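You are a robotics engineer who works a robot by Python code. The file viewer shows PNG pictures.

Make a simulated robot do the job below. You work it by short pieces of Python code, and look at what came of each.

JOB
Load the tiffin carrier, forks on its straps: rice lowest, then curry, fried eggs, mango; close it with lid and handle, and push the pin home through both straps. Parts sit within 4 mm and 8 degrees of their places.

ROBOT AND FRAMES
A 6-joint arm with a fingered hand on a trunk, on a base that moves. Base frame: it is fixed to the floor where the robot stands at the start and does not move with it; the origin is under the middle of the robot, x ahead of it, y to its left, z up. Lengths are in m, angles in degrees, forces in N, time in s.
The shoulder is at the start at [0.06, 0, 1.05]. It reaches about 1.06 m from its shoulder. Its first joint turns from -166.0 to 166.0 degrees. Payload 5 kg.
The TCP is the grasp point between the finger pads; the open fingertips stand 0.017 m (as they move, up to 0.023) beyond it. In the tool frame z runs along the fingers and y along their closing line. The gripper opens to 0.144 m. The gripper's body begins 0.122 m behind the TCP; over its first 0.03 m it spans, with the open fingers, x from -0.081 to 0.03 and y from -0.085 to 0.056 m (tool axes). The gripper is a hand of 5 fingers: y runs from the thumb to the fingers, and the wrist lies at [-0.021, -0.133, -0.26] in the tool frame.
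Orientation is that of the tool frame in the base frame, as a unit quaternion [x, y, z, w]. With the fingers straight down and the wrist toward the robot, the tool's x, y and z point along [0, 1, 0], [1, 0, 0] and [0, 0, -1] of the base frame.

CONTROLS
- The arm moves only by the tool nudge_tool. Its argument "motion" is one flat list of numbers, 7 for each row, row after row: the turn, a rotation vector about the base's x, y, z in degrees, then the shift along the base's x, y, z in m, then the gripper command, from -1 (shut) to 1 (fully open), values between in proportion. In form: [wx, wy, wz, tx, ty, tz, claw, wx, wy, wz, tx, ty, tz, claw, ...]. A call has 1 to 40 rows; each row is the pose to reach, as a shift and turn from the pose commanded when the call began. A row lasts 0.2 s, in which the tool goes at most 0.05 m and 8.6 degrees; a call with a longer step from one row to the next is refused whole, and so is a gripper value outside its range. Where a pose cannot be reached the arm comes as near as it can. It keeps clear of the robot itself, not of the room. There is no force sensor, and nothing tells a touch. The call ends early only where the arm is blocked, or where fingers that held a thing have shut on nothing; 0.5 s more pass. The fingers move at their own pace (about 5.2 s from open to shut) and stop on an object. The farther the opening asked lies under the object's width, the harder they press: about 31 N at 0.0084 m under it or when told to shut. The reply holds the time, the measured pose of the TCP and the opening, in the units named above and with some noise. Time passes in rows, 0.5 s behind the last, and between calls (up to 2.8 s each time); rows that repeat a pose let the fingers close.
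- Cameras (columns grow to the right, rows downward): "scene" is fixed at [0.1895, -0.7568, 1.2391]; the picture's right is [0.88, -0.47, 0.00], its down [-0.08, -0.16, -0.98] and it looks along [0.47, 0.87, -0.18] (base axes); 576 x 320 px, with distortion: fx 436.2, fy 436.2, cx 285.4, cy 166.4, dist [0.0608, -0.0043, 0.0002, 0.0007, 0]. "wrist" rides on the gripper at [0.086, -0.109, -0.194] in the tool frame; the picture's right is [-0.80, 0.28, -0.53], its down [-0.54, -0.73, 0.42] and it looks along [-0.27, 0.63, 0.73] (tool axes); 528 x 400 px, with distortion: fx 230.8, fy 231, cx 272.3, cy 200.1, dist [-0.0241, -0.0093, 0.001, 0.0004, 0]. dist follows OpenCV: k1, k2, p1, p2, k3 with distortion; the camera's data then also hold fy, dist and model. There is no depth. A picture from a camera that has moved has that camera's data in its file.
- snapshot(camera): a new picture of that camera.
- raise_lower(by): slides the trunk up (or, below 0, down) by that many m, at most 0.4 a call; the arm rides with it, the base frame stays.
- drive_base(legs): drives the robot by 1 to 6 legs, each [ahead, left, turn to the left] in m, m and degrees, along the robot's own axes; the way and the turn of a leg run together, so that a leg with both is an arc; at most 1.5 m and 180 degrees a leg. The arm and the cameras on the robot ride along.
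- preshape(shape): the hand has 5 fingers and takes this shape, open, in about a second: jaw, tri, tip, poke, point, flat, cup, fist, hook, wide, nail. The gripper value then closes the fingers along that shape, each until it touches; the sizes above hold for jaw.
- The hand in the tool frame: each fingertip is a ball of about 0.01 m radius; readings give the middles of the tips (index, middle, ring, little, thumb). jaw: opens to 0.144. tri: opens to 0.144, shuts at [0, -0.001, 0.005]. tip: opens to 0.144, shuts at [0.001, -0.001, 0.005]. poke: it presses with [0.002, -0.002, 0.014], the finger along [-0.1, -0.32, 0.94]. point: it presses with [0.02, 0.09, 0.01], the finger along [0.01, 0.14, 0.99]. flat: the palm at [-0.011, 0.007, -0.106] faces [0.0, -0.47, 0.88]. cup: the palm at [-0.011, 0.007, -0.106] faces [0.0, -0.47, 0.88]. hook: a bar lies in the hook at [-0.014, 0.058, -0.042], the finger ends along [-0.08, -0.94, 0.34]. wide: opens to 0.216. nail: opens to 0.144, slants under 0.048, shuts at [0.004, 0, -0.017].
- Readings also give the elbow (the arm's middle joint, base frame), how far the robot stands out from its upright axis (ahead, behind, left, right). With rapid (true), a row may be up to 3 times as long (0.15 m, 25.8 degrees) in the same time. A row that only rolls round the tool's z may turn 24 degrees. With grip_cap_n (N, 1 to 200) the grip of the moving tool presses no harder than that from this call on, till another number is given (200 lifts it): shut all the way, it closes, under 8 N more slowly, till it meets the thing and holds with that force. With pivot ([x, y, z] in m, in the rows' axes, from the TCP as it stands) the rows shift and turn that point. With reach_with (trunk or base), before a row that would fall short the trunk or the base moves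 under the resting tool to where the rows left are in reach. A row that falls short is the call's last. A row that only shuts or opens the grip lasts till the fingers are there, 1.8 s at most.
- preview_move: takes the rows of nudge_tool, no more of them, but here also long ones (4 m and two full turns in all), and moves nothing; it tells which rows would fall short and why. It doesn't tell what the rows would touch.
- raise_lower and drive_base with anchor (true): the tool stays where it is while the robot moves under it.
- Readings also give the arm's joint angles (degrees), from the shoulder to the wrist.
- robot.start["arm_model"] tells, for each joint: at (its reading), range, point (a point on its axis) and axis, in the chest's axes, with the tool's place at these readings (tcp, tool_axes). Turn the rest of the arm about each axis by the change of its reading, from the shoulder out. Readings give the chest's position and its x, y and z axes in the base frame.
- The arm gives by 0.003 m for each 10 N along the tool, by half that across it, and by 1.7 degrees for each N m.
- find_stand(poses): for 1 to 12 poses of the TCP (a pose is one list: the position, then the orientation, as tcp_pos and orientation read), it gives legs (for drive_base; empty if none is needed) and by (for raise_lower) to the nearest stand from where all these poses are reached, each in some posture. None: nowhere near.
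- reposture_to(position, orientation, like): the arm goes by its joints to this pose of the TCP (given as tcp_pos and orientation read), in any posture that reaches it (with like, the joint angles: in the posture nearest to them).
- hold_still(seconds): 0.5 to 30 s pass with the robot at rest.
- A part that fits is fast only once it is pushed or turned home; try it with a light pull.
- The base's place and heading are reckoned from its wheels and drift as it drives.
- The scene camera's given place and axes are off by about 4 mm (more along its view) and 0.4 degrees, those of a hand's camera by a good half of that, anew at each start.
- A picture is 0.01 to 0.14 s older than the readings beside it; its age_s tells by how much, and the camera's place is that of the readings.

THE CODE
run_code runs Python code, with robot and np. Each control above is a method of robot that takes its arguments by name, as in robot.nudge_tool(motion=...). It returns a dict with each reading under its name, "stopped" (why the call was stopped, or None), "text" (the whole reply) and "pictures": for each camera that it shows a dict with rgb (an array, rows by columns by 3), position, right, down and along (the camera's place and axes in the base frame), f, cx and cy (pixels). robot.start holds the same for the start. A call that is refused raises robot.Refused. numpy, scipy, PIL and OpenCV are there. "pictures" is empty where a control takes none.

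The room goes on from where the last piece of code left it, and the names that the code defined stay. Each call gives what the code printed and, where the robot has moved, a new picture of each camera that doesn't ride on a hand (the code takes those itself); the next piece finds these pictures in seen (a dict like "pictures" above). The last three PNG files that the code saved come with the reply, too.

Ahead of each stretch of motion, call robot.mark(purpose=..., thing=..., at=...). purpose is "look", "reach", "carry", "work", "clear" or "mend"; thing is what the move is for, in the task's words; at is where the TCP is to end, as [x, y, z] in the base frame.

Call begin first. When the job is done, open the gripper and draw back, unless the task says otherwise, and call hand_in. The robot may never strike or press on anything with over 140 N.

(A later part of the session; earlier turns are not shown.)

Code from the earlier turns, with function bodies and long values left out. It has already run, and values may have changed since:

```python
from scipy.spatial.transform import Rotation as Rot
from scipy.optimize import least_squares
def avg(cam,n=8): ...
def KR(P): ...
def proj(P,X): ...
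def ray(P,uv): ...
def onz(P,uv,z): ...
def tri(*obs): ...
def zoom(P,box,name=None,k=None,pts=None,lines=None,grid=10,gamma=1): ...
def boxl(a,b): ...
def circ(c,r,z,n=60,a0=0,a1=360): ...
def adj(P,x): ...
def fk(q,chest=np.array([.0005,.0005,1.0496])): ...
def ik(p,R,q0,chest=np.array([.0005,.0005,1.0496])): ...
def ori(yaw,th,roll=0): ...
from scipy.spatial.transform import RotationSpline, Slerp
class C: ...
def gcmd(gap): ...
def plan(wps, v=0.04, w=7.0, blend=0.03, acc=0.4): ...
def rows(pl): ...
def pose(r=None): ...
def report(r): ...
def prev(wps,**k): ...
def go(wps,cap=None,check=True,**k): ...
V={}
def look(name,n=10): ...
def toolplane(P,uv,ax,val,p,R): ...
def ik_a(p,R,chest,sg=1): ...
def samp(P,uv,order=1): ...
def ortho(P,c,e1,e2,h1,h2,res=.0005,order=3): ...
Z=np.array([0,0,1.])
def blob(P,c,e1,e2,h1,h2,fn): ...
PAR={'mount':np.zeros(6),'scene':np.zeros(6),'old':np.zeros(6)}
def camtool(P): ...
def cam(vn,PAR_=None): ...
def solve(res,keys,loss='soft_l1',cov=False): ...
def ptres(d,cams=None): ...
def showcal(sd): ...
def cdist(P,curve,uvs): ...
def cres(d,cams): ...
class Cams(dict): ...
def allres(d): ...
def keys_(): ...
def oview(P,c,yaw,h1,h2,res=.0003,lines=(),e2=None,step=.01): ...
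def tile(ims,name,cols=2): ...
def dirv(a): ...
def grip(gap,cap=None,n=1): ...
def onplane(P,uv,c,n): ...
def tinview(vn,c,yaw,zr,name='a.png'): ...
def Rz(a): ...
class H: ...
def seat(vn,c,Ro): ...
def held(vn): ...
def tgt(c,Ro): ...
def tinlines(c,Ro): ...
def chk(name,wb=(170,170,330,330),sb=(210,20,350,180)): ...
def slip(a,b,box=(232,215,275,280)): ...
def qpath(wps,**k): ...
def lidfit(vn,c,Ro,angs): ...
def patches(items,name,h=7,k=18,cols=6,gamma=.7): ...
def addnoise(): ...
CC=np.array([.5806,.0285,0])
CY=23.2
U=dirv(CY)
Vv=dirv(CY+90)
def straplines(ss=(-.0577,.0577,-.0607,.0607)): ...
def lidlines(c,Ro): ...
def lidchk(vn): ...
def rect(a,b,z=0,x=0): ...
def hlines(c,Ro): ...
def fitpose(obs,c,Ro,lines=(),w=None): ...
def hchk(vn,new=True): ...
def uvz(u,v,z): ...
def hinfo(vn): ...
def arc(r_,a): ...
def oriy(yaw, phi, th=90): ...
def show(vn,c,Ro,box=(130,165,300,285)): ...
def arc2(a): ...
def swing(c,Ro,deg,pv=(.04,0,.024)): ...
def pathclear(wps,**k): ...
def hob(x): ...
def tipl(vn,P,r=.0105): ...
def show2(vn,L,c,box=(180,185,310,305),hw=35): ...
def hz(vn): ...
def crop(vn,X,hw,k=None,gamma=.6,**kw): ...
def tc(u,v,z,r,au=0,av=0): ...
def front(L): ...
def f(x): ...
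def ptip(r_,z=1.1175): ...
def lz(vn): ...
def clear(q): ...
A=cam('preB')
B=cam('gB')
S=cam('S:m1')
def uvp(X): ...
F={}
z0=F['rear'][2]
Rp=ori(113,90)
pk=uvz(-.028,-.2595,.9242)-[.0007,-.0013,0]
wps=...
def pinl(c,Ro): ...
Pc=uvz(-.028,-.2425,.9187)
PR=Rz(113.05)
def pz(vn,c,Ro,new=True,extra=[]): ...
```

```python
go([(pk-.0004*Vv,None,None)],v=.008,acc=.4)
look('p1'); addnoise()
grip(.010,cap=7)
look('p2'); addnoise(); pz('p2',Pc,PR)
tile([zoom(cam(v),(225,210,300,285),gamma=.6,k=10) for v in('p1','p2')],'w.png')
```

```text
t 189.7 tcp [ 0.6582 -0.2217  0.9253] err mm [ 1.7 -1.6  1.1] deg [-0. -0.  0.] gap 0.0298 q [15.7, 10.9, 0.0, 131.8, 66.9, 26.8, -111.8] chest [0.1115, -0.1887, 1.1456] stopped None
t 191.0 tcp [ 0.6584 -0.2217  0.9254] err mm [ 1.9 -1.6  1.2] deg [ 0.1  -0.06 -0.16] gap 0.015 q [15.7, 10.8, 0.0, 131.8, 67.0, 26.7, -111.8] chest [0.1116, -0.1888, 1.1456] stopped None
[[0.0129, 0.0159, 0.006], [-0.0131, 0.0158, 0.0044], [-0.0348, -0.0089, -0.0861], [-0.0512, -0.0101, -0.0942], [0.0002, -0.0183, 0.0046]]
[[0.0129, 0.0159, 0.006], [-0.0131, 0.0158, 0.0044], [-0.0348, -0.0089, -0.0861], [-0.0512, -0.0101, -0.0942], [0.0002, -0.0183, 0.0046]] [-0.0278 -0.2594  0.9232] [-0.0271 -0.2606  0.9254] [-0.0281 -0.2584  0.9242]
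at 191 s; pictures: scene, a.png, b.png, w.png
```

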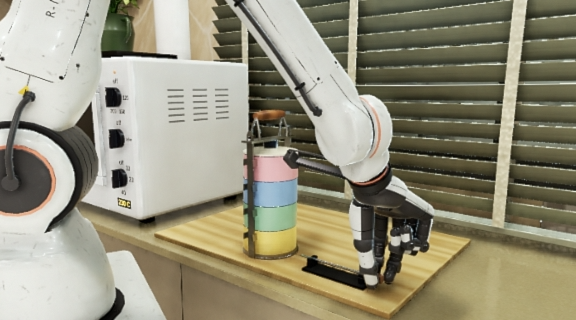

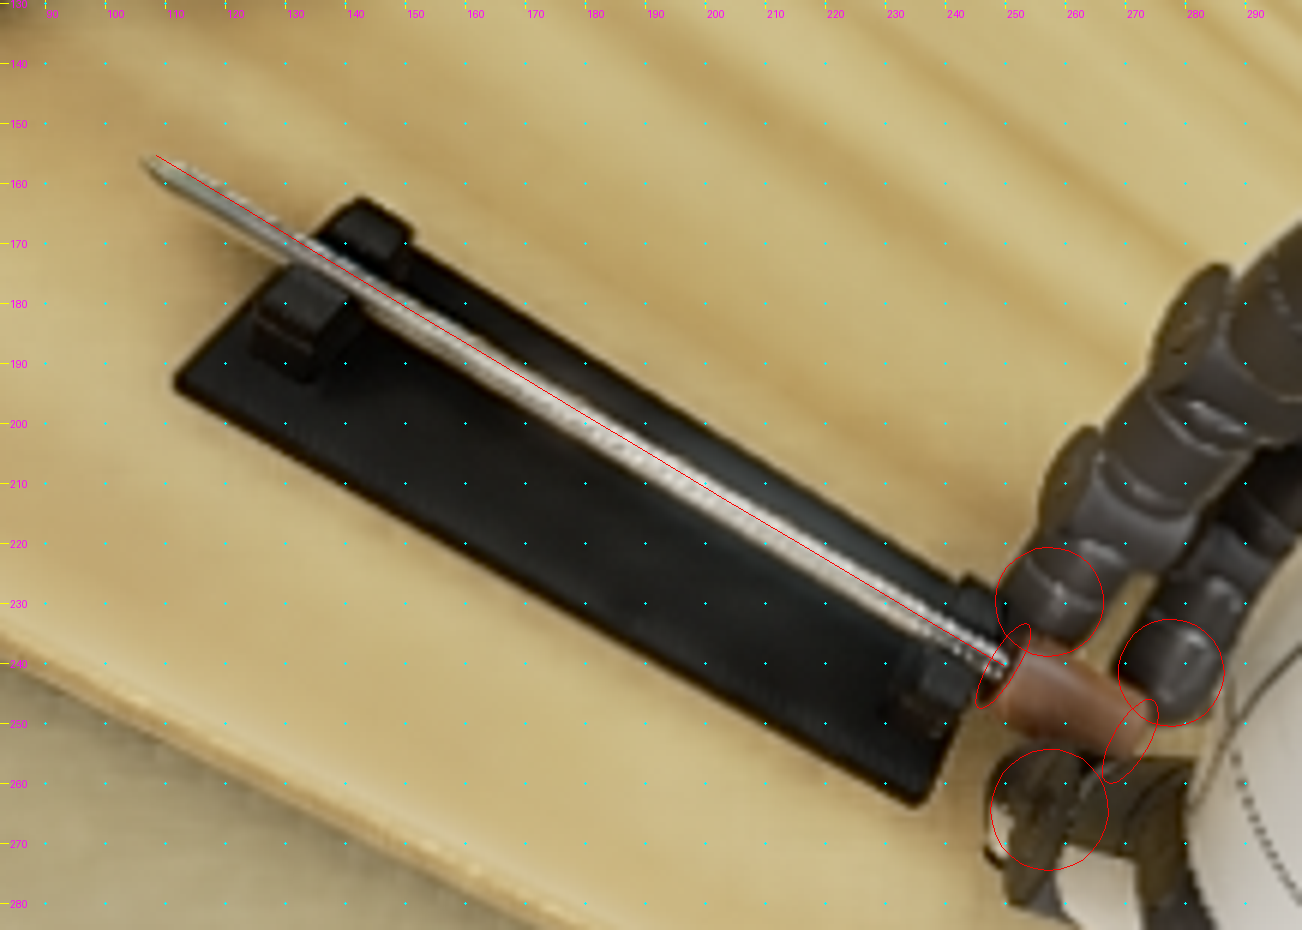

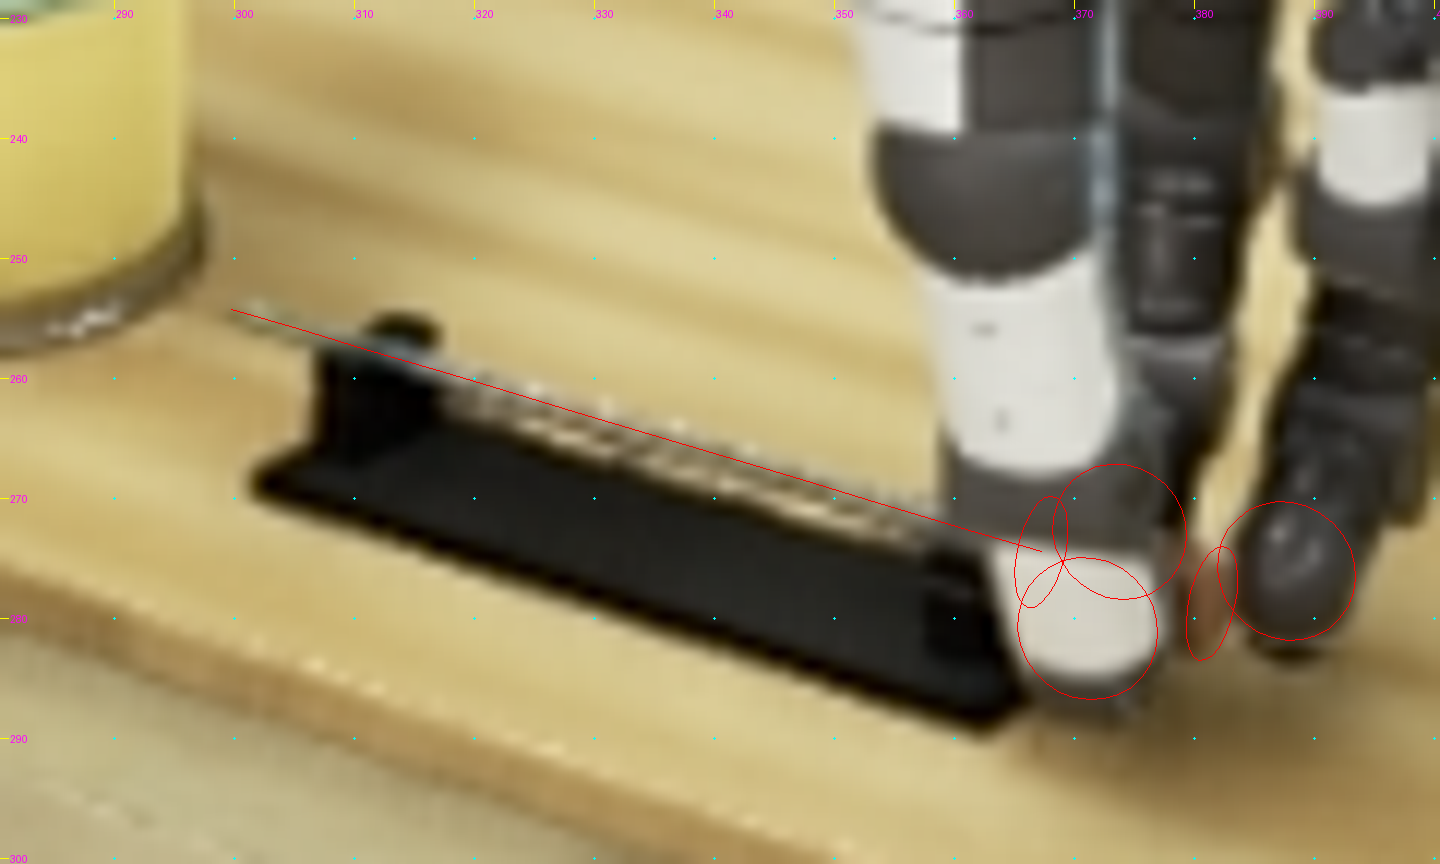

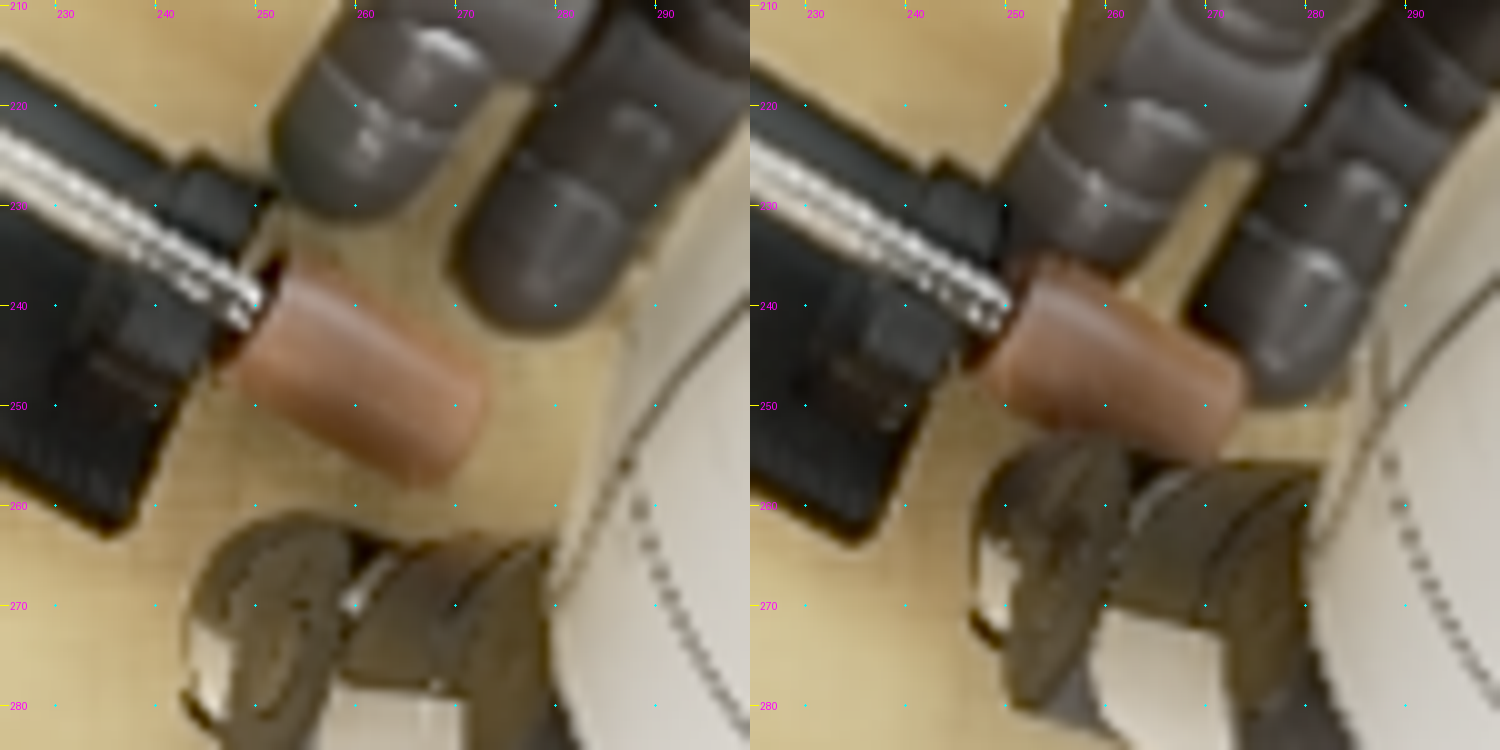

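```python
robot.mark(purpose='carry',thing='pin',at=[float(x) for x in uvz(-.24,0,1.147)])
seat('p2',Pc-.0008*U+.0005*Vv,PR)
go([(C.p+.015*Z,None,None)],v=.006,acc=.5)
look('p3'); addnoise(); pz('p3',*held('p3'))
```

```text
seat [ 0.0174 -0.0011  0.0045]
t 192.3 tcp [ 0.6578 -0.221   0.9381] err mm [ 1.3 -0.9 -1.1] deg [ 0.1  -0.06  0.  ] gap 0.0114 q [15.7, 8.9, 0.0, 131.6, 62.0, 27.6, -106.8] chest [0.1115, -0.1887, 1.1456] stopped None
[[0.0119, 0.0141, 0.0062], [-0.0137, 0.0153, 0.0045], [-0.0365, -0.0065, -0.0933], [-0.053, -0.0083, -0.0994], [-0.0009, -0.0161, 0.0042]] [-0.0281 -0.2587  0.9386] [-0.0273 -0.2597  0.9381] [-0.0281 -0.2584  0.9392]
at 192 s; pictures: scene, a.png, b.png
```

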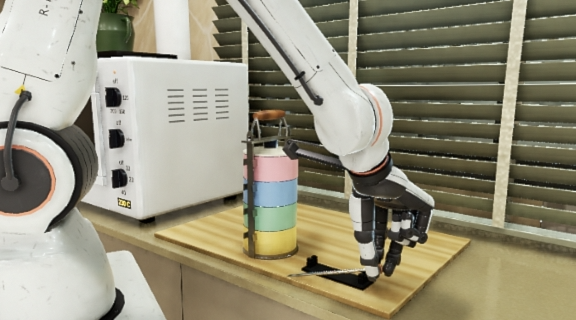

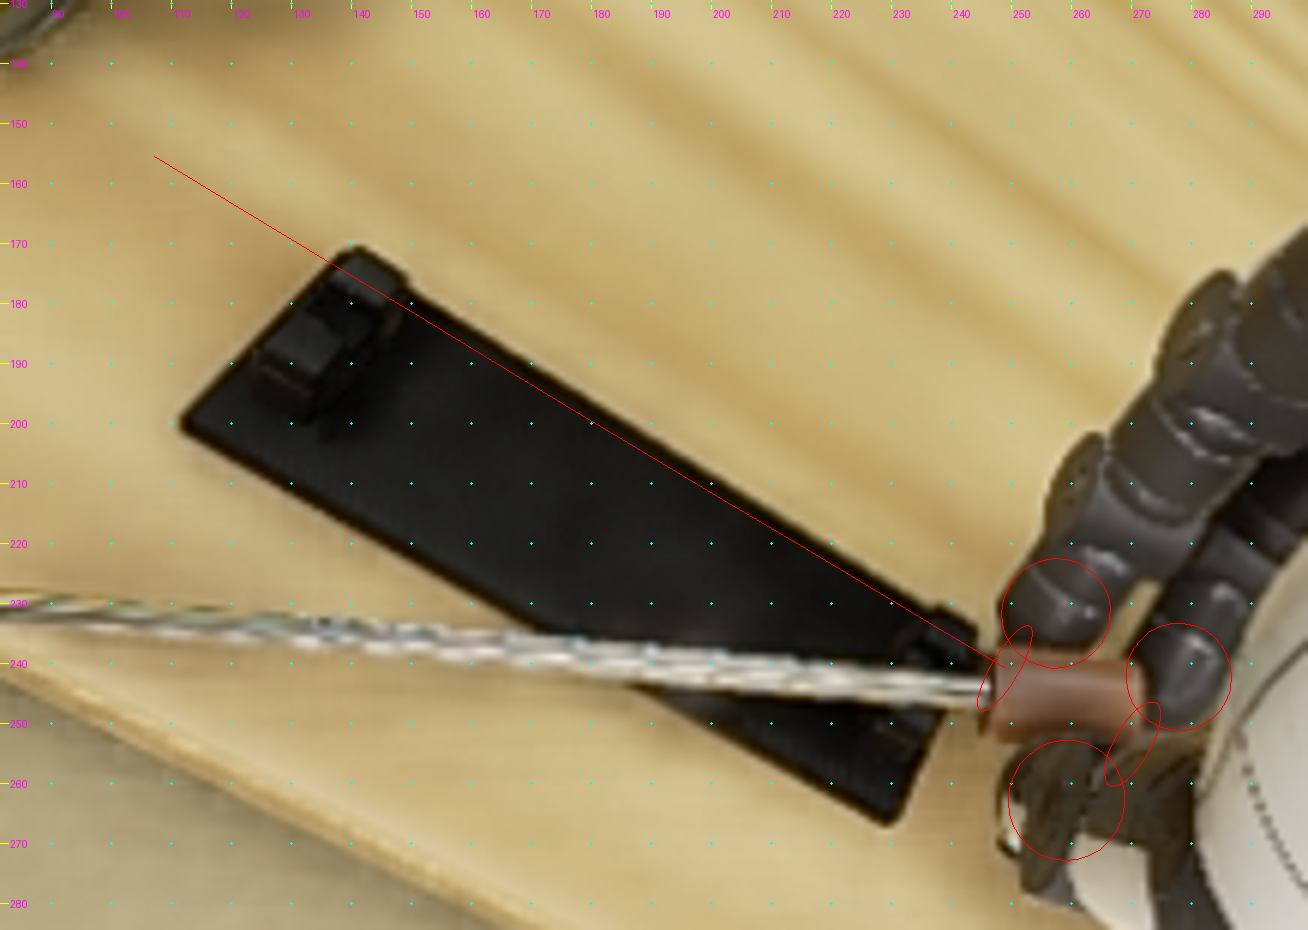

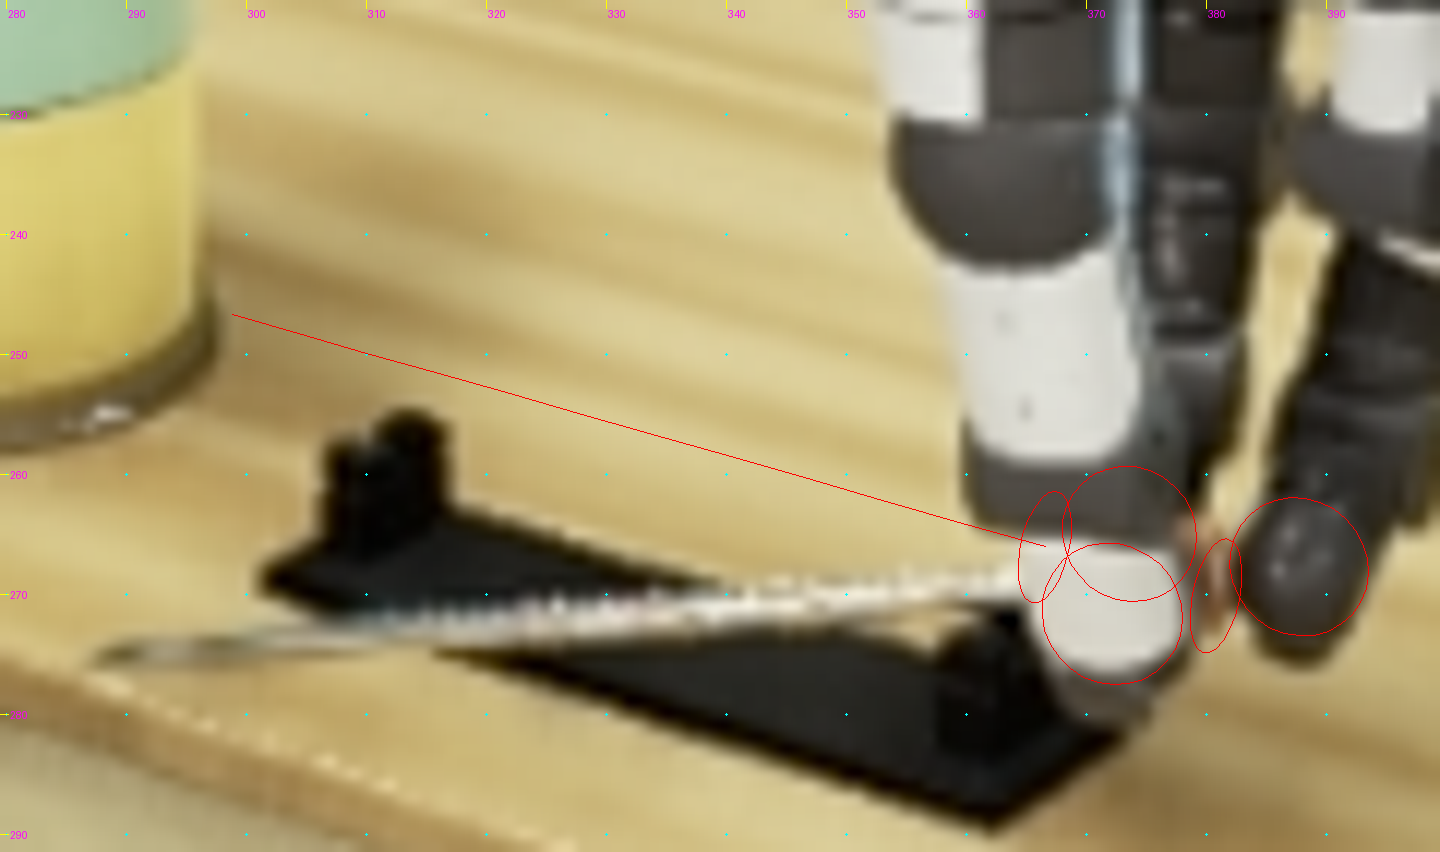

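```python
W=cam('p3');S=cam('S:p3')
tile([zoom(W,(55,210,125,250),gamma=.7,k=11),zoom(W,(228,222,298,262),gamma=.6,k=11)],'a.png')
zoom(S,(280,262,330,286),'b.png',k=24)
```

```text
at 192 s; pictures: a.png, b.png
```

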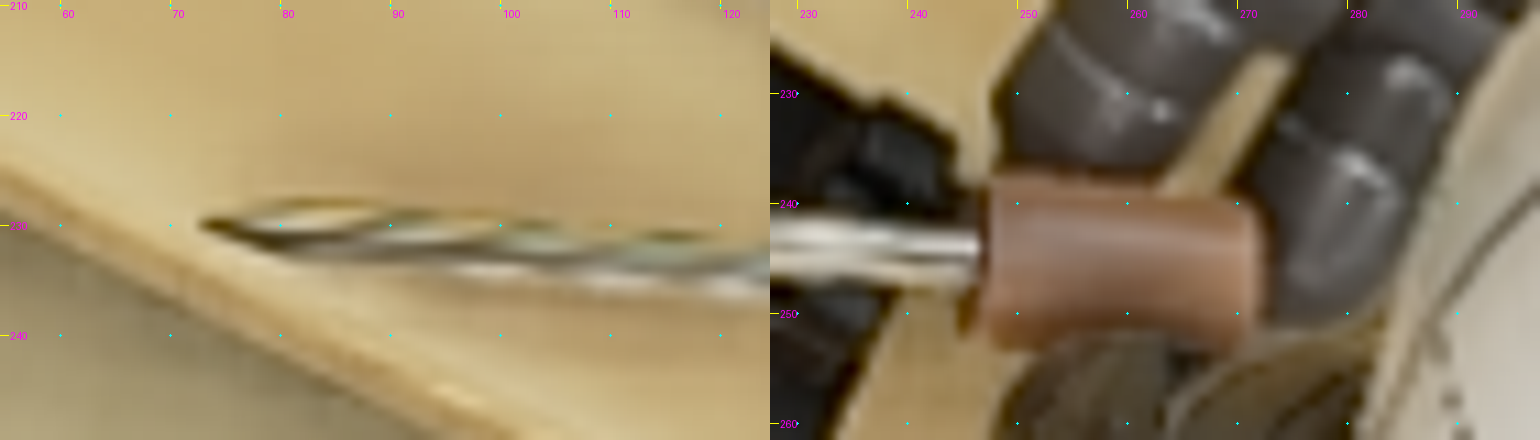

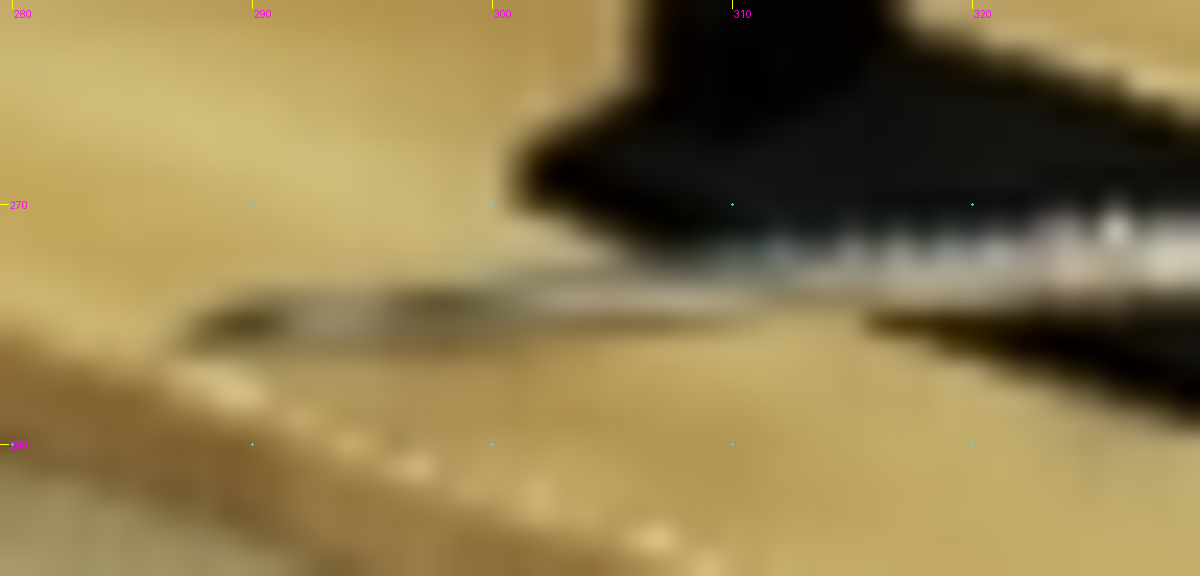

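```python
def fitpin(vn,wt,wf,st,sline,c0,yaw0,pit0=0,Lr=.1445):
    W=cam(vn);S=cam('S:'+vn)
    def mk(x): return x[:3],Rot.from_euler('ZY',x[3:5],degrees=True).as_matrix()
    def f(x):
        c,R=mk(x); d=R[:,0]; r=[proj(W,c+Lr*d)-wt,proj(W,c)-wf,cdist(S,np.linspace(c-.02*d,c+.16*d,50),sline)]
        if st is not None: r.append(proj(S,c+Lr*d)-st)
        return np.concatenate(r)
    o=least_squares(f,np.r_[c0,yaw0,pit0],x_scale=[.003]*3+[1,1]); c,R=mk(o.x); p,Rt=camtool(V[vn]['W'])
    print('front',uvp(c),'tip',uvp(c+Lr*R[:,0]),'yaw,pitch',o.x[3:].round(1),'res',o.fun.round(1)); print('tool front',Rt.T@(c-p),'dir',Rt.T@R[:,0]); print('tips in pin',((np.array(V[vn]['r']['fingertips'])[[0,1,4]]@Rt.T+p-c)@R).round(4).tolist()); return c,R
Pc,PR=fitpin('p3',(72.5,229.8),(245.8,244.5),(287,275.4),[(310,272.7),(330,271.3),(350,269.7),(362,268.8)],held('p3')[0],140)
```

```text
front [-0.033  -0.2403  0.9308] tip [-0.0848 -0.1089  0.9003] yaw,pitch [134.7  12.2] res [ 0.7  0.2 -0.4  0.  -0.2  0.1  0.1  0.1 -1.1 -0.5]
tool front [ 0.0183 -0.005   0.0077] dir [ 0.9075 -0.3629  0.2115]
tips in pin [[-0.0131, -0.0153, -0.0012], [-0.0371, -0.0069, -0.0047], [-0.0142, 0.0175, 0.0005]]
at 192 s; pictures: none, as the robot has not moved
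```

```python
seat('p3',Pc,PR)
grip(.006,cap=10)
look('p4'); addnoise()
go([(C.p+.02*Z,None,None)],v=.007,acc=.5)
look('p5'); addnoise(); pz('p5',*held('p5'))
zoom(cam('p4'),(55,200,300,280),'w.png',gamma=.7,k=6,lines=pinl(*held('p4')))
```

```text
seat [ 0.0183 -0.005   0.0077]
t 193.0 tcp [ 0.6579 -0.2212  0.938 ] err mm [ 1.4 -1.1 -1.2] deg [ 0.1  -0.06  0.  ] gap 0.0116 q [15.7, 8.9, 0.0, 131.5, 62.0, 27.6, -106.8] chest [0.1115, -0.1888, 1.1456] stopped None
[[0.0119, 0.0141, 0.0062], [-0.0129, 0.0131, 0.0043], [-0.0358, -0.0053, -0.0922], [-0.053, -0.0083, -0.0994], [0.0, -0.0165, 0.0041]]
t 194.1 tcp [ 0.6578 -0.2213  0.9593] err mm [ 1.3 -1.2  0.1] deg [ 0.1  -0.06  0.  ] gap 0.0115 q [15.7, 6.2, 0.0, 131.0, 55.3, 29.1, -100.2] chest [0.1115, -0.1887, 1.1456] stopped None
[[0.0119, 0.0141, 0.0062], [-0.0129, 0.0131, 0.0043], [-0.0358, -0.0061, -0.0923], [-0.053, -0.0083, -0.0994], [0.0, -0.0165, 0.0041]] [-0.028  -0.2592  0.9596] [-0.0274 -0.26    0.9593] [-0.0281 -0.2584  0.9592]
at 194 s; pictures: scene, a.png, b.png, w.png
```

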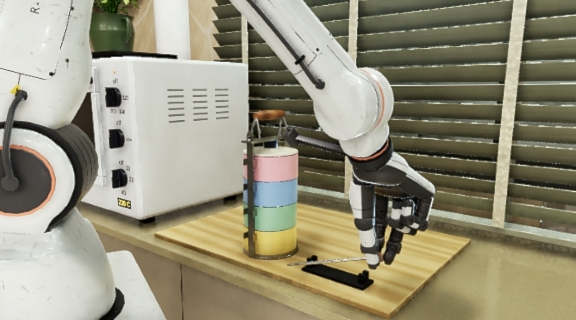

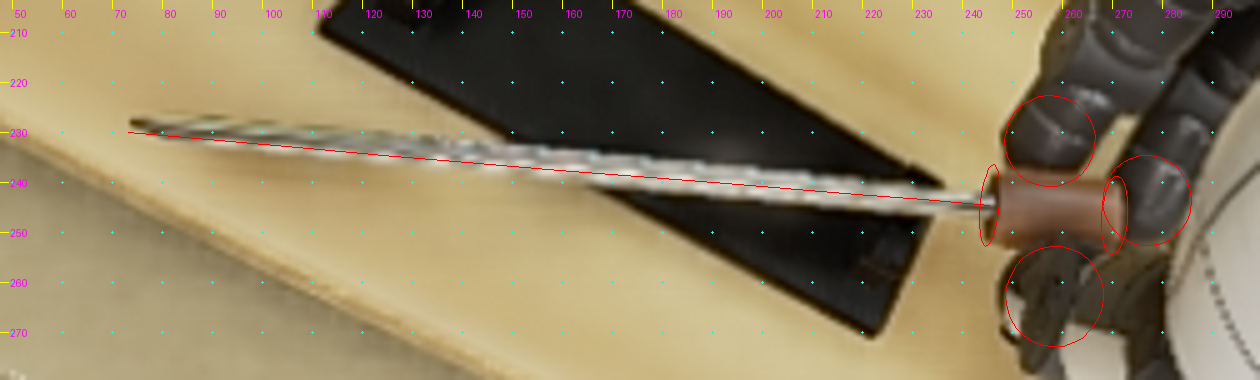

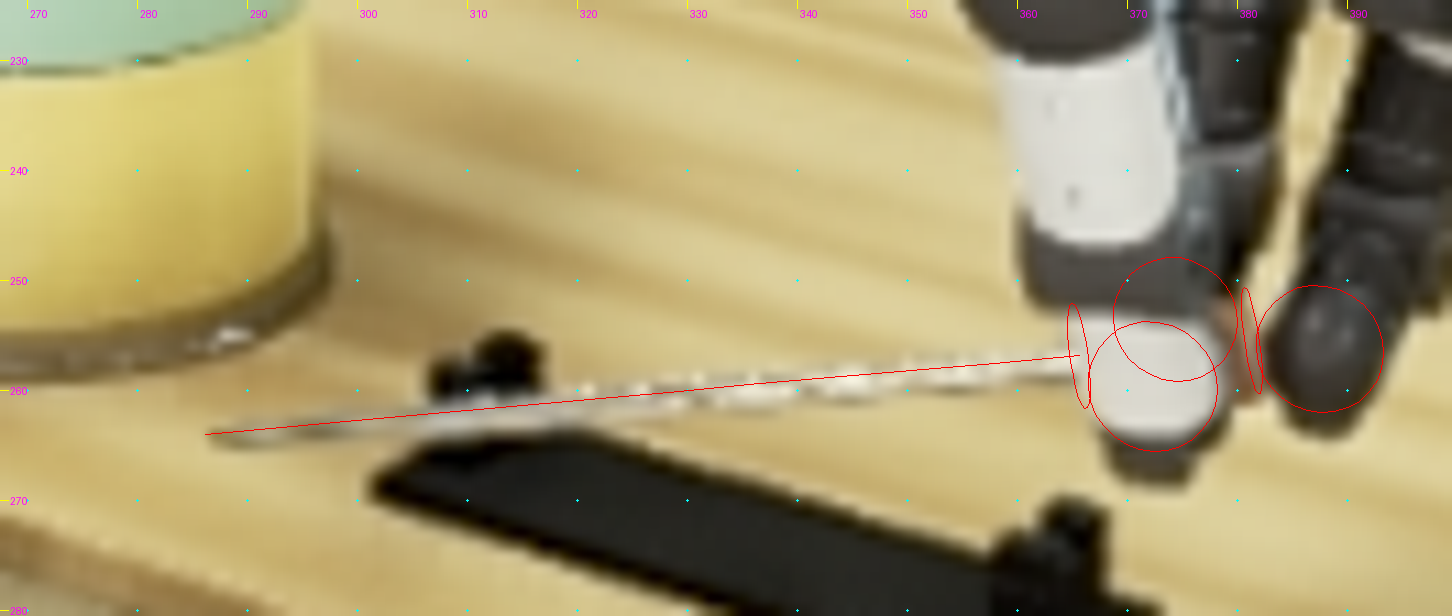

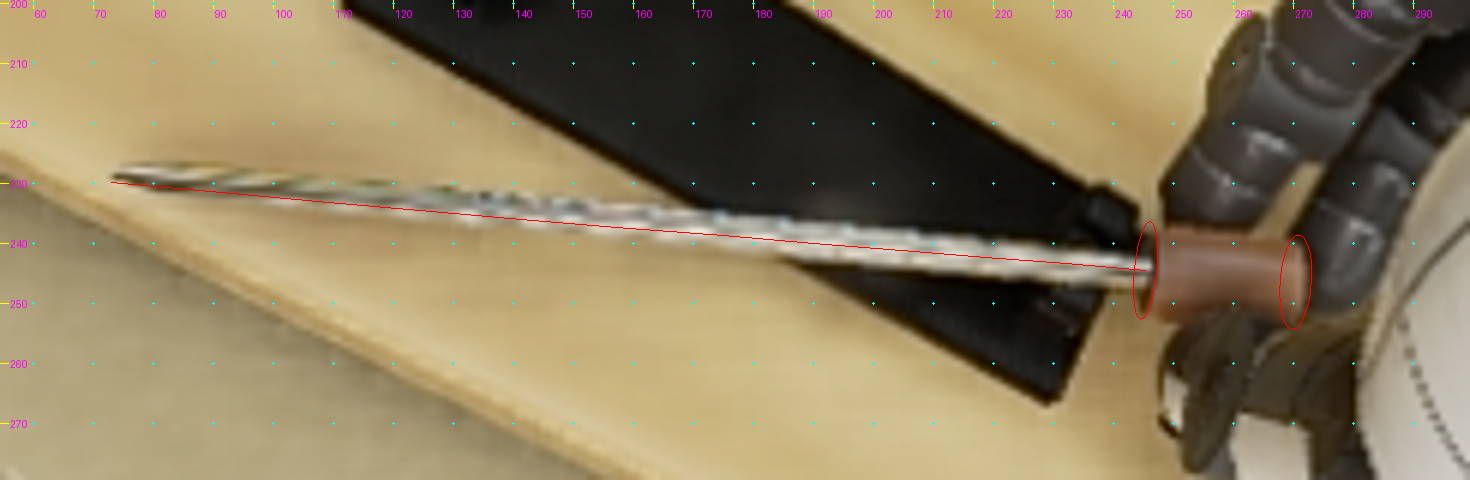

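```python
Pc,PR=fitpin('p5',(73.3,227.7),(245.8,244.4),(286.5,264.5),[(310,262.6),(330,260.6),(350,258.7),(362,257.6)],held('p5')[0],134,12); seat('p5',Pc,PR)
hN=PAR['holeN'];hF=PAR['holeF']; print(uvp(hN),uvp(hF))
chest=np.array(C.last['chest position'])
for roll in(0,-15,15):
    Ro=Rz(CY)@Rot.from_euler('x',roll,degrees=True).as_matrix()
    pi0,Ri=tgt(uvz(-.078-.1445,0,1.1425),Ro); pi1,_=tgt(uvz(-.0695,0,1.141),Ro)
    sl_=Slerp([0,1],Rot.from_matrix([C.R,Ri]))
    wps=[(C.p+.12*Z-.02*U,sl_(.1).as_matrix(),None),(uvz(-.17,-.17,1.13),sl_(.45).as_matrix(),None),(pi0-.015*U-.05*Vv,sl_(.85).as_matrix(),None),(pi0-.012*U,Ri,None),(pi0,None,None)]
    print('roll',roll,pi0); qpath(wps+[(pi1,None,None)],v=.035,w=7,blend=.02); pathclear(wps+[(pi1,None,None)],v=.035,w=7,blend=.02); prev(wps+[(pi1,None,None)],v=.035,w=7,blend=.02)
    if roll==0: print(np.array([uvp(p+R@(H.t+.1445*H.R[:,0])) for p,R,g in plan(wps,v=.035,w=7,blend=.02)]).round(3).tolist())
```

```text
front [-0.0326 -0.2405  0.951 ] tip [-0.0827 -0.1085  0.92  ] yaw,pitch [134.   12.4] res [ 0.7  0.4 -1.   0.1  0.5  0.3  0.1  0.1 -0.  -0.3]
tool front [ 0.0187 -0.0048  0.0086] dir [ 0.9115 -0.3517  0.2134]
tips in pin [[-0.0133, -0.0152, -0.0004], [-0.036, -0.0053, -0.0034], [-0.0139, 0.0176, 0.0016]]
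seat [ 0.0187 -0.0048  0.0086]
[-0.0594  0.0002  1.1413] [0.0589 0.0003 1.1411]
roll 0 [ 0.3563 -0.0652  1.1468]
[[ 16.   4.   0. 131.  51.  29. -95.]
 [ 16.  -9.   0. 130.  28.  36. -65.]
 [ 11. -28.   0. 140.   3.  35. -21.]
 [ -3. -47.   0. 147. -32.  52.  26.]
 [-32. -53.   0. 148. -61.  85.  63.]
 [-58. -48.   0. 145. -74. 118.  88.]
 [-67. -34.   0. 137. -70. 128. 111.]
 [-56. -20.   0. 127. -65. 116. 112.]
 [-50.  -9.   0. 118. -64. 110. 111.]] [-50.  -9.   0. 118. -64. 110. 111.] max step [10.  7.  0.  4. 12. 12. 17.]
25 min clear [0.116 0.243 0.395] maxerr 1.5841791031236494e-06 qend [-50.  -9.   0. 118. -64. 110. 111.]
25 rows: would fall short: row 9, 10, 11, 12, 13, 14, 15, 16, 17, 18, 19, 20, 21, 22, 23, 24, 25 (row 9: the arm would meet the robot's body; short by 0.009 m and 2.0 degrees; another posture of the arm reaches the last pose; with reach_with the robot looks for a place from which the rows are in reach)
[[-0.082, -0.107, 0.934], [-0.08, -0.104, 0.961], [-0.077, -0.102, 0.997], [-0.074, -0.1, 1.03], [-0.074, -0.087, 1.05], [-0.076, -0.071, 1.061], [-0.078, -0.057, 1.072], [-0.081, -0.045, 1.083], [-0.084, -0.036, 1.095], [-0.087, -0.028, 1.106], [-0.085, -0.02, 1.111], [-0.084, -0.014, 1.116], [-0.084, -0.009, 1.122], [-0.086, -0.006, 1.127], [-0.09, -0.004, 1.132], [-0.096, -0.003, 1.136], [-0.096, -0.002, 1.139], [-0.092, -0.001, 1.141], [-0.087, -0.0, 1.142], [-0.078, 0.0, 1.142]]
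roll -15 [ 0.3559 -0.0642  1.1461]
[[ 16.   4.   0. 131.  52.  29. -95.]
 [ 16. -10.  -0. 131.  30.  34. -66.]
 [  9. -33.  -0. 145.  -1.  30. -14.]
 [-14. -54.  -0. 152. -50.  55.  45.]
 [-54. -52.  -0. 152. -81. 104.  79.]
 [-75. -38.  -0. 145. -87. 135.  98.]
 [-73. -20.  -0. 134. -80. 137. 116.]
 [-61.  -7.  -0. 122. -79. 124. 115.]] [-58.  -2.  -0. 117. -79. 122. 114.] max step [14.  8.  0.  5. 18. 17. 23.]
24 min clear [0.114 0.168 0.395] maxerr 2.6091610286735293e-06 qend [-58.  -2.  -0. 117. -79. 122. 114.]
24 rows: would fall short: row 8, 9, 10, 11, 12, 13, 14, 15, 16, 17, 18, 19, 20, 21, 22, 23, 24 (row 8: joint 3 at its end (1 is at the shoulder); short by 0.011 m and 2.0 degrees; another posture of the arm reaches the last pose; with reach_with the robot looks for a place from which the rows are in reach)
roll 15 [ 0.3568 -0.0663  1.1473]
[[ 16.   4.   0. 131.  51.  30. -94.]
 [ 16.  -8.   0. 129.  25.  37. -63.]
 [ 12. -25.   0. 137.   2.  41. -23.]
 [  3. -41.   0. 142. -23.  56.  14.]
 [-16. -49.   0. 144. -44.  79.  47.]
 [-37. -51.   0. 143. -57. 105.  74.]
 [-51. -43.   0. 138. -56. 117. 101.]
 [-44. -26.   0. 129. -51. 106. 104.]
 [-39. -14.   0. 119. -49. 100. 103.]] [-39. -14.   0. 119. -49. 100. 103.] max step [ 7.  6.  0.  4.  9.  9. 14.]
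25 min clear [0.119 0.32  0.395] maxerr 3.5376697635979886e-07 qend [-39. -14.   0. 119. -49. 100. 103.]
25 rows: would fall short: row 10, 11, 12, 13, 14, 15, 16, 17, 18, 19, 20, 21, 22, 23, 24 (row 10: the arm would meet the robot's body; short by 0.013 m and 3.0 degrees; another posture of the arm reaches the last pose; with reach_with the robot looks for a place from which the rows are in reach)
at 194 s; pictures: scene
```

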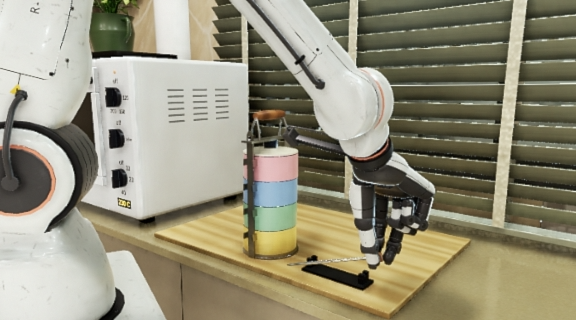

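```python
def tipclear(wps,**k):
    m=1
    for p,R,g in plan(wps,**k)[:-2]:
        X=np.array([p+R@(H.t+s*H.R[:,0]) for s in np.linspace(0,.1445,10)]); u=(X-CC)@U; v=(X-CC)@Vv
        d=np.minimum(np.hypot(np.maximum(np.hypot(u,v)-.058,0),np.maximum(X[:,2]-1.12,0)),np.sqrt(np.maximum(abs(u)-.07,0)**2+np.maximum(abs(v)-.015,0)**2+np.maximum(X[:,2]-1.195,0)**2)); m=min(m,d.min())
    return round(m,3)
OPT={}
for roll in(0,10):
  Ro=Rz(CY)@Rot.from_euler('x',roll,degrees=True).as_matrix()
  pi0,Ri=tgt(uvz(-.082-.1445,0,1.143),Ro); pi1,_=tgt(uvz(-.0695,0,1.141),Ro); sl_=Slerp([0,1],Rot.from_matrix([C.R,Ri])); s=lambda t:sl_(t).as_matrix()
  print(robot.find_stand(poses=[[*map(float,p),*map(float,Rot.from_matrix(Ri).as_quat())] for p in(pi0,pi1)])['text'].split('\n')[0])
  for zz in(1.16,1.2):
    wps=[(C.p+.07*Z-.01*U,s(.1),None),(uvz(-.1,-.21,zz-.02),s(.65),None),(uvz(-.245,-.06,zz),s(1),None),(pi0-.014*U+.005*Z,Ri,None),(pi0,None,None)]
    print('roll',roll,zz,tipclear(wps,v=.035,w=7,blend=.02)); qpath(wps,v=.035,w=7,blend=.02); prev(wps+[(pi1,None,None)],v=.035,w=7,blend=.02); OPT[roll,zz]=wps
```

```text
legs: []
roll 0 1.16 0.022
[[ 15.   4.  -0. 131.  52.  29. -94.]
 [ 13. -10.  -0. 134.  27.  26. -50.]
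 [  6. -20.  -0. 138. -14.  28.  10.]
 [ -4. -27.  -0. 137. -42.  46.  50.]
 [-17. -33.  -0. 137. -57.  72.  72.]
 [-40. -39.  -0. 139. -69. 106.  90.]
 [-63. -36.  -0. 137. -72. 130. 107.]] [-66. -32.  -0. 136. -68. 127. 113.] max step [ 8.  5.  0.  2. 15. 11. 21.]
26 rows: every row is in reach
roll 0 1.2 0.021
[[ 15.   4.  -0. 131.  52.  29. -94.]
 [ 13. -10.  -0. 134.  26.  27. -51.]
 [  6. -21.  -0. 136. -12.  30.   6.]
 [ -3. -28.  -0. 134. -39.  49.  42.]
 [-15. -33.  -0. 132. -56.  74.  63.]
 [-36. -39.  -0. 134. -70. 107.  81.]
 [-58. -38.  -0. 134. -77. 134.  97.]
 [-66. -32.  -0. 136. -68. 127. 113.]] [-66. -32.  -0. 136. -68. 127. 113.] max step [ 8.  5.  0.  2. 14. 12. 20.]
26 rows: every row is in reach
legs: []
roll 10 1.16 0.022
[[ 15.   4.  -0. 131.  51.  29. -93.]
 [ 13.  -9.   0. 133.  24.  28. -48.]
 [  7. -18.  -0. 135.  -9.  33.   4.]
 [  0. -23.  -0. 133. -32.  49.  38.]
 [-10. -30.  -0. 134. -46.  71.  60.]
 [-28. -40.  -0. 137. -57.  99.  80.]
 [-52. -42.  -0. 137. -62. 122. 101.]] [-57. -38.   0. 137. -60. 120. 108.] max step [ 9.  5.  0.  2. 12. 10. 18.]
26 rows: every row is in reach
roll 10 1.2 0.021
[[ 15.   4.  -0. 131.  51.  29. -93.]
 [ 13.  -9.  -0. 132.  23.  29. -49.]
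 [  7. -18.  -0. 133.  -9.  35.   0.]
 [  1. -24.  -0. 130. -31.  52.  32.]
 [ -8. -30.  -0. 128. -45.  74.  53.]
 [-25. -39.  -0. 131. -58. 102.  72.]
 [-46. -42.  -0. 133. -66. 126.  92.]
 [-57. -38.   0. 137. -60. 120. 108.]] [-57. -38.   0. 137. -60. 120. 108.] max step [ 8.  5.  0.  2. 11. 10. 17.]
26 rows: every row is in reach
at 194 s; pictures: scene
```

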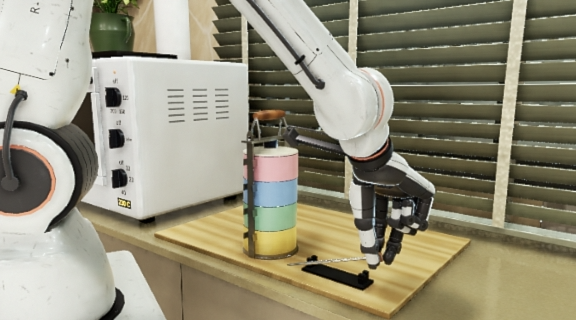

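```python
wps=list(OPT[0,1.16]); wps[1]=(uvz(-.11,-.22,1.14),wps[1][1],None); wps[2]=(uvz(-.25,-.065,1.16),wps[2][1],None)
print(tipclear(wps,v=.03,w=6,blend=.02)); assert tipclear(wps,v=.03,w=6,blend=.02)>.018
go(wps,v=.03,w=6,blend=.02,acc=.3)
look('p6'); addnoise()
def holel(): return [np.array([h+.004*(np.cos(a)*Vv+np.sin(a)*Z) for a in np.linspace(0,6.283,20)]) for h in(hN-.0013*U,hF-.0013*U)]
CAR=straplines()+holel()+hlines(CC+1.1355*Z,Rz(CY))[:1]
pz('p6',*held('p6'),extra=CAR)
```

```text
0.023
t 200.3 tcp [ 0.3526 -0.0685  1.15  ] err mm [-0.1 -1.7  2.7] deg [-0.05  0.21 -0.27] gap 0.0079 q [-65.5, -31.9, 0.0, 135.6, -68.5, 127.4, 112.3] chest [0.1114, -0.1887, 1.1472] stopped None
[[0.0128, 0.0141, 0.0061], [-0.0121, 0.0126, 0.005], [-0.0349, -0.0065, -0.0922], [-0.0517, -0.0091, -0.0988], [0.0012, -0.0153, 0.004]] [-0.2464  0.001   1.149 ] [-0.2478  0.0007  1.15  ] [-0.247   0.0022  1.1473]
at 200 s; pictures: scene, a.png, b.png
```

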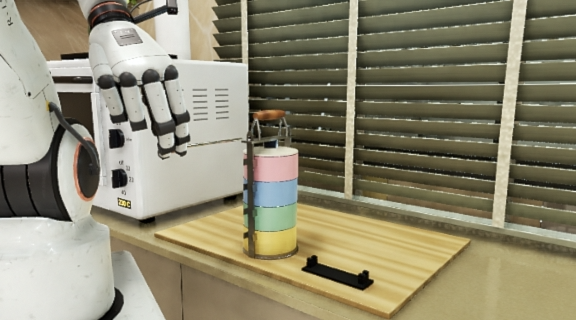

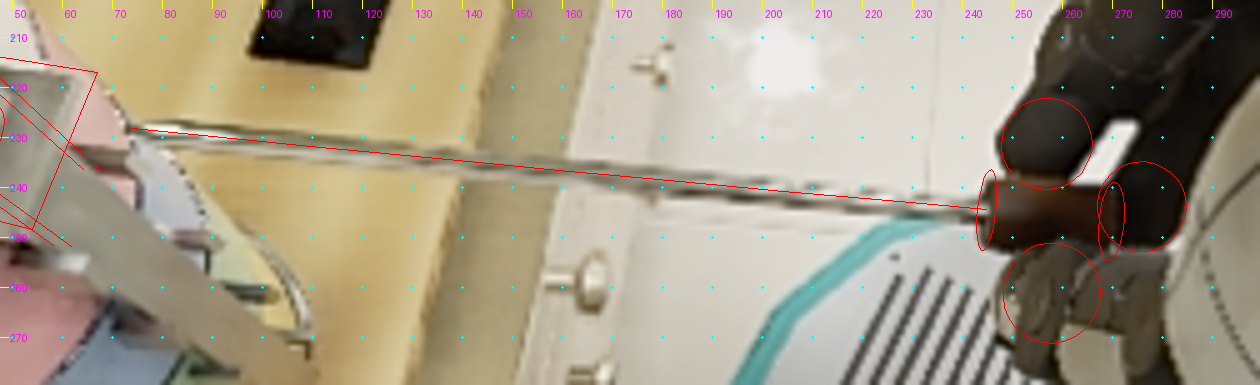

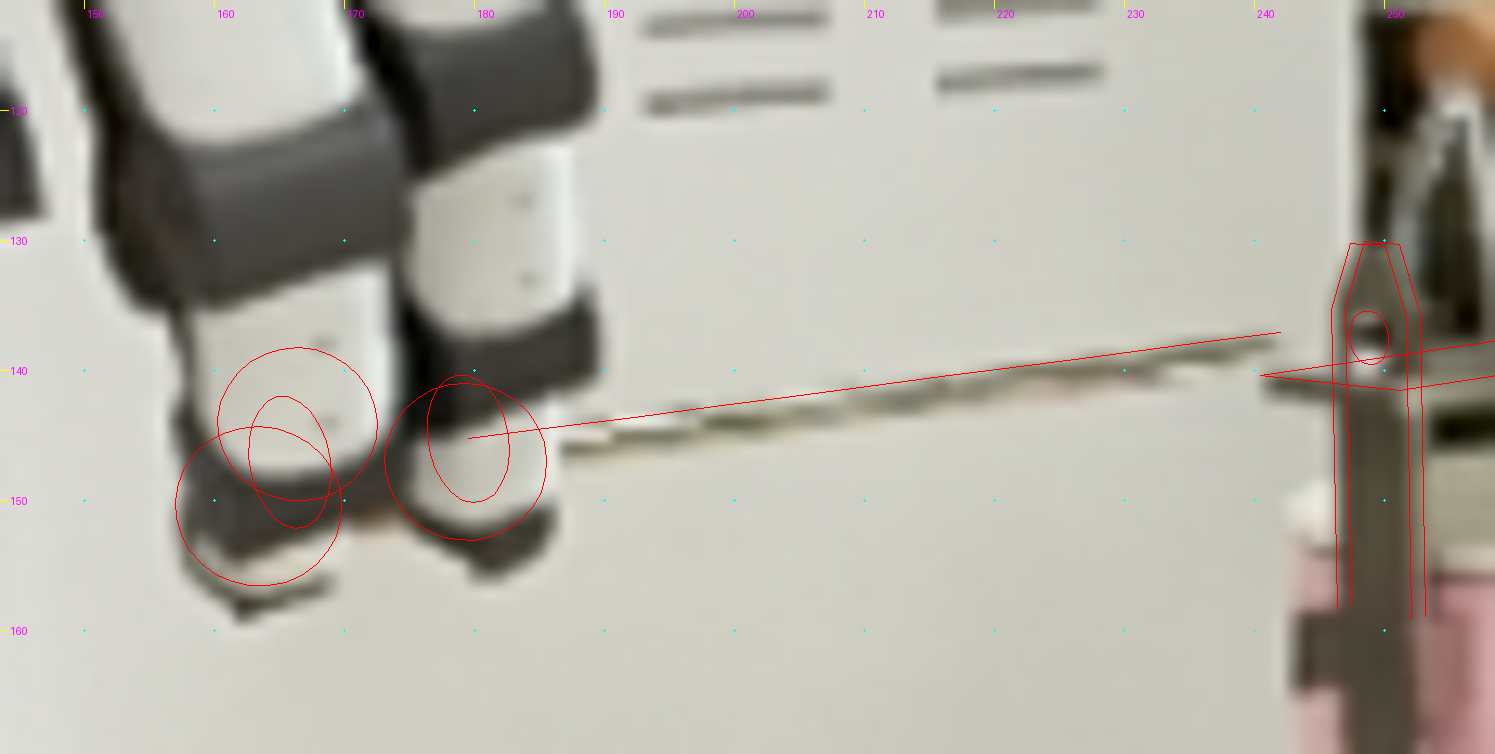

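```python
V['p6']['S']=avg('scene',10); W=cam('p6');S=cam('S:p6'); L=pinl(*held('p6'))+CAR
tile([zoom(W,(0,195,110,265),gamma=.9,k=13,lines=L),zoom(W,(0,195,110,265),gamma=.9,k=13)],'a.png',1)
zoom(S,(180,125,262,155),'b.png',k=19)
tile([zoom(cam(v),(225,220,290,270),gamma=.5,k=12) for v in('p5','p6')],'w.png')
```

```text
at 200 s; pictures: a.png, b.png, w.png
```

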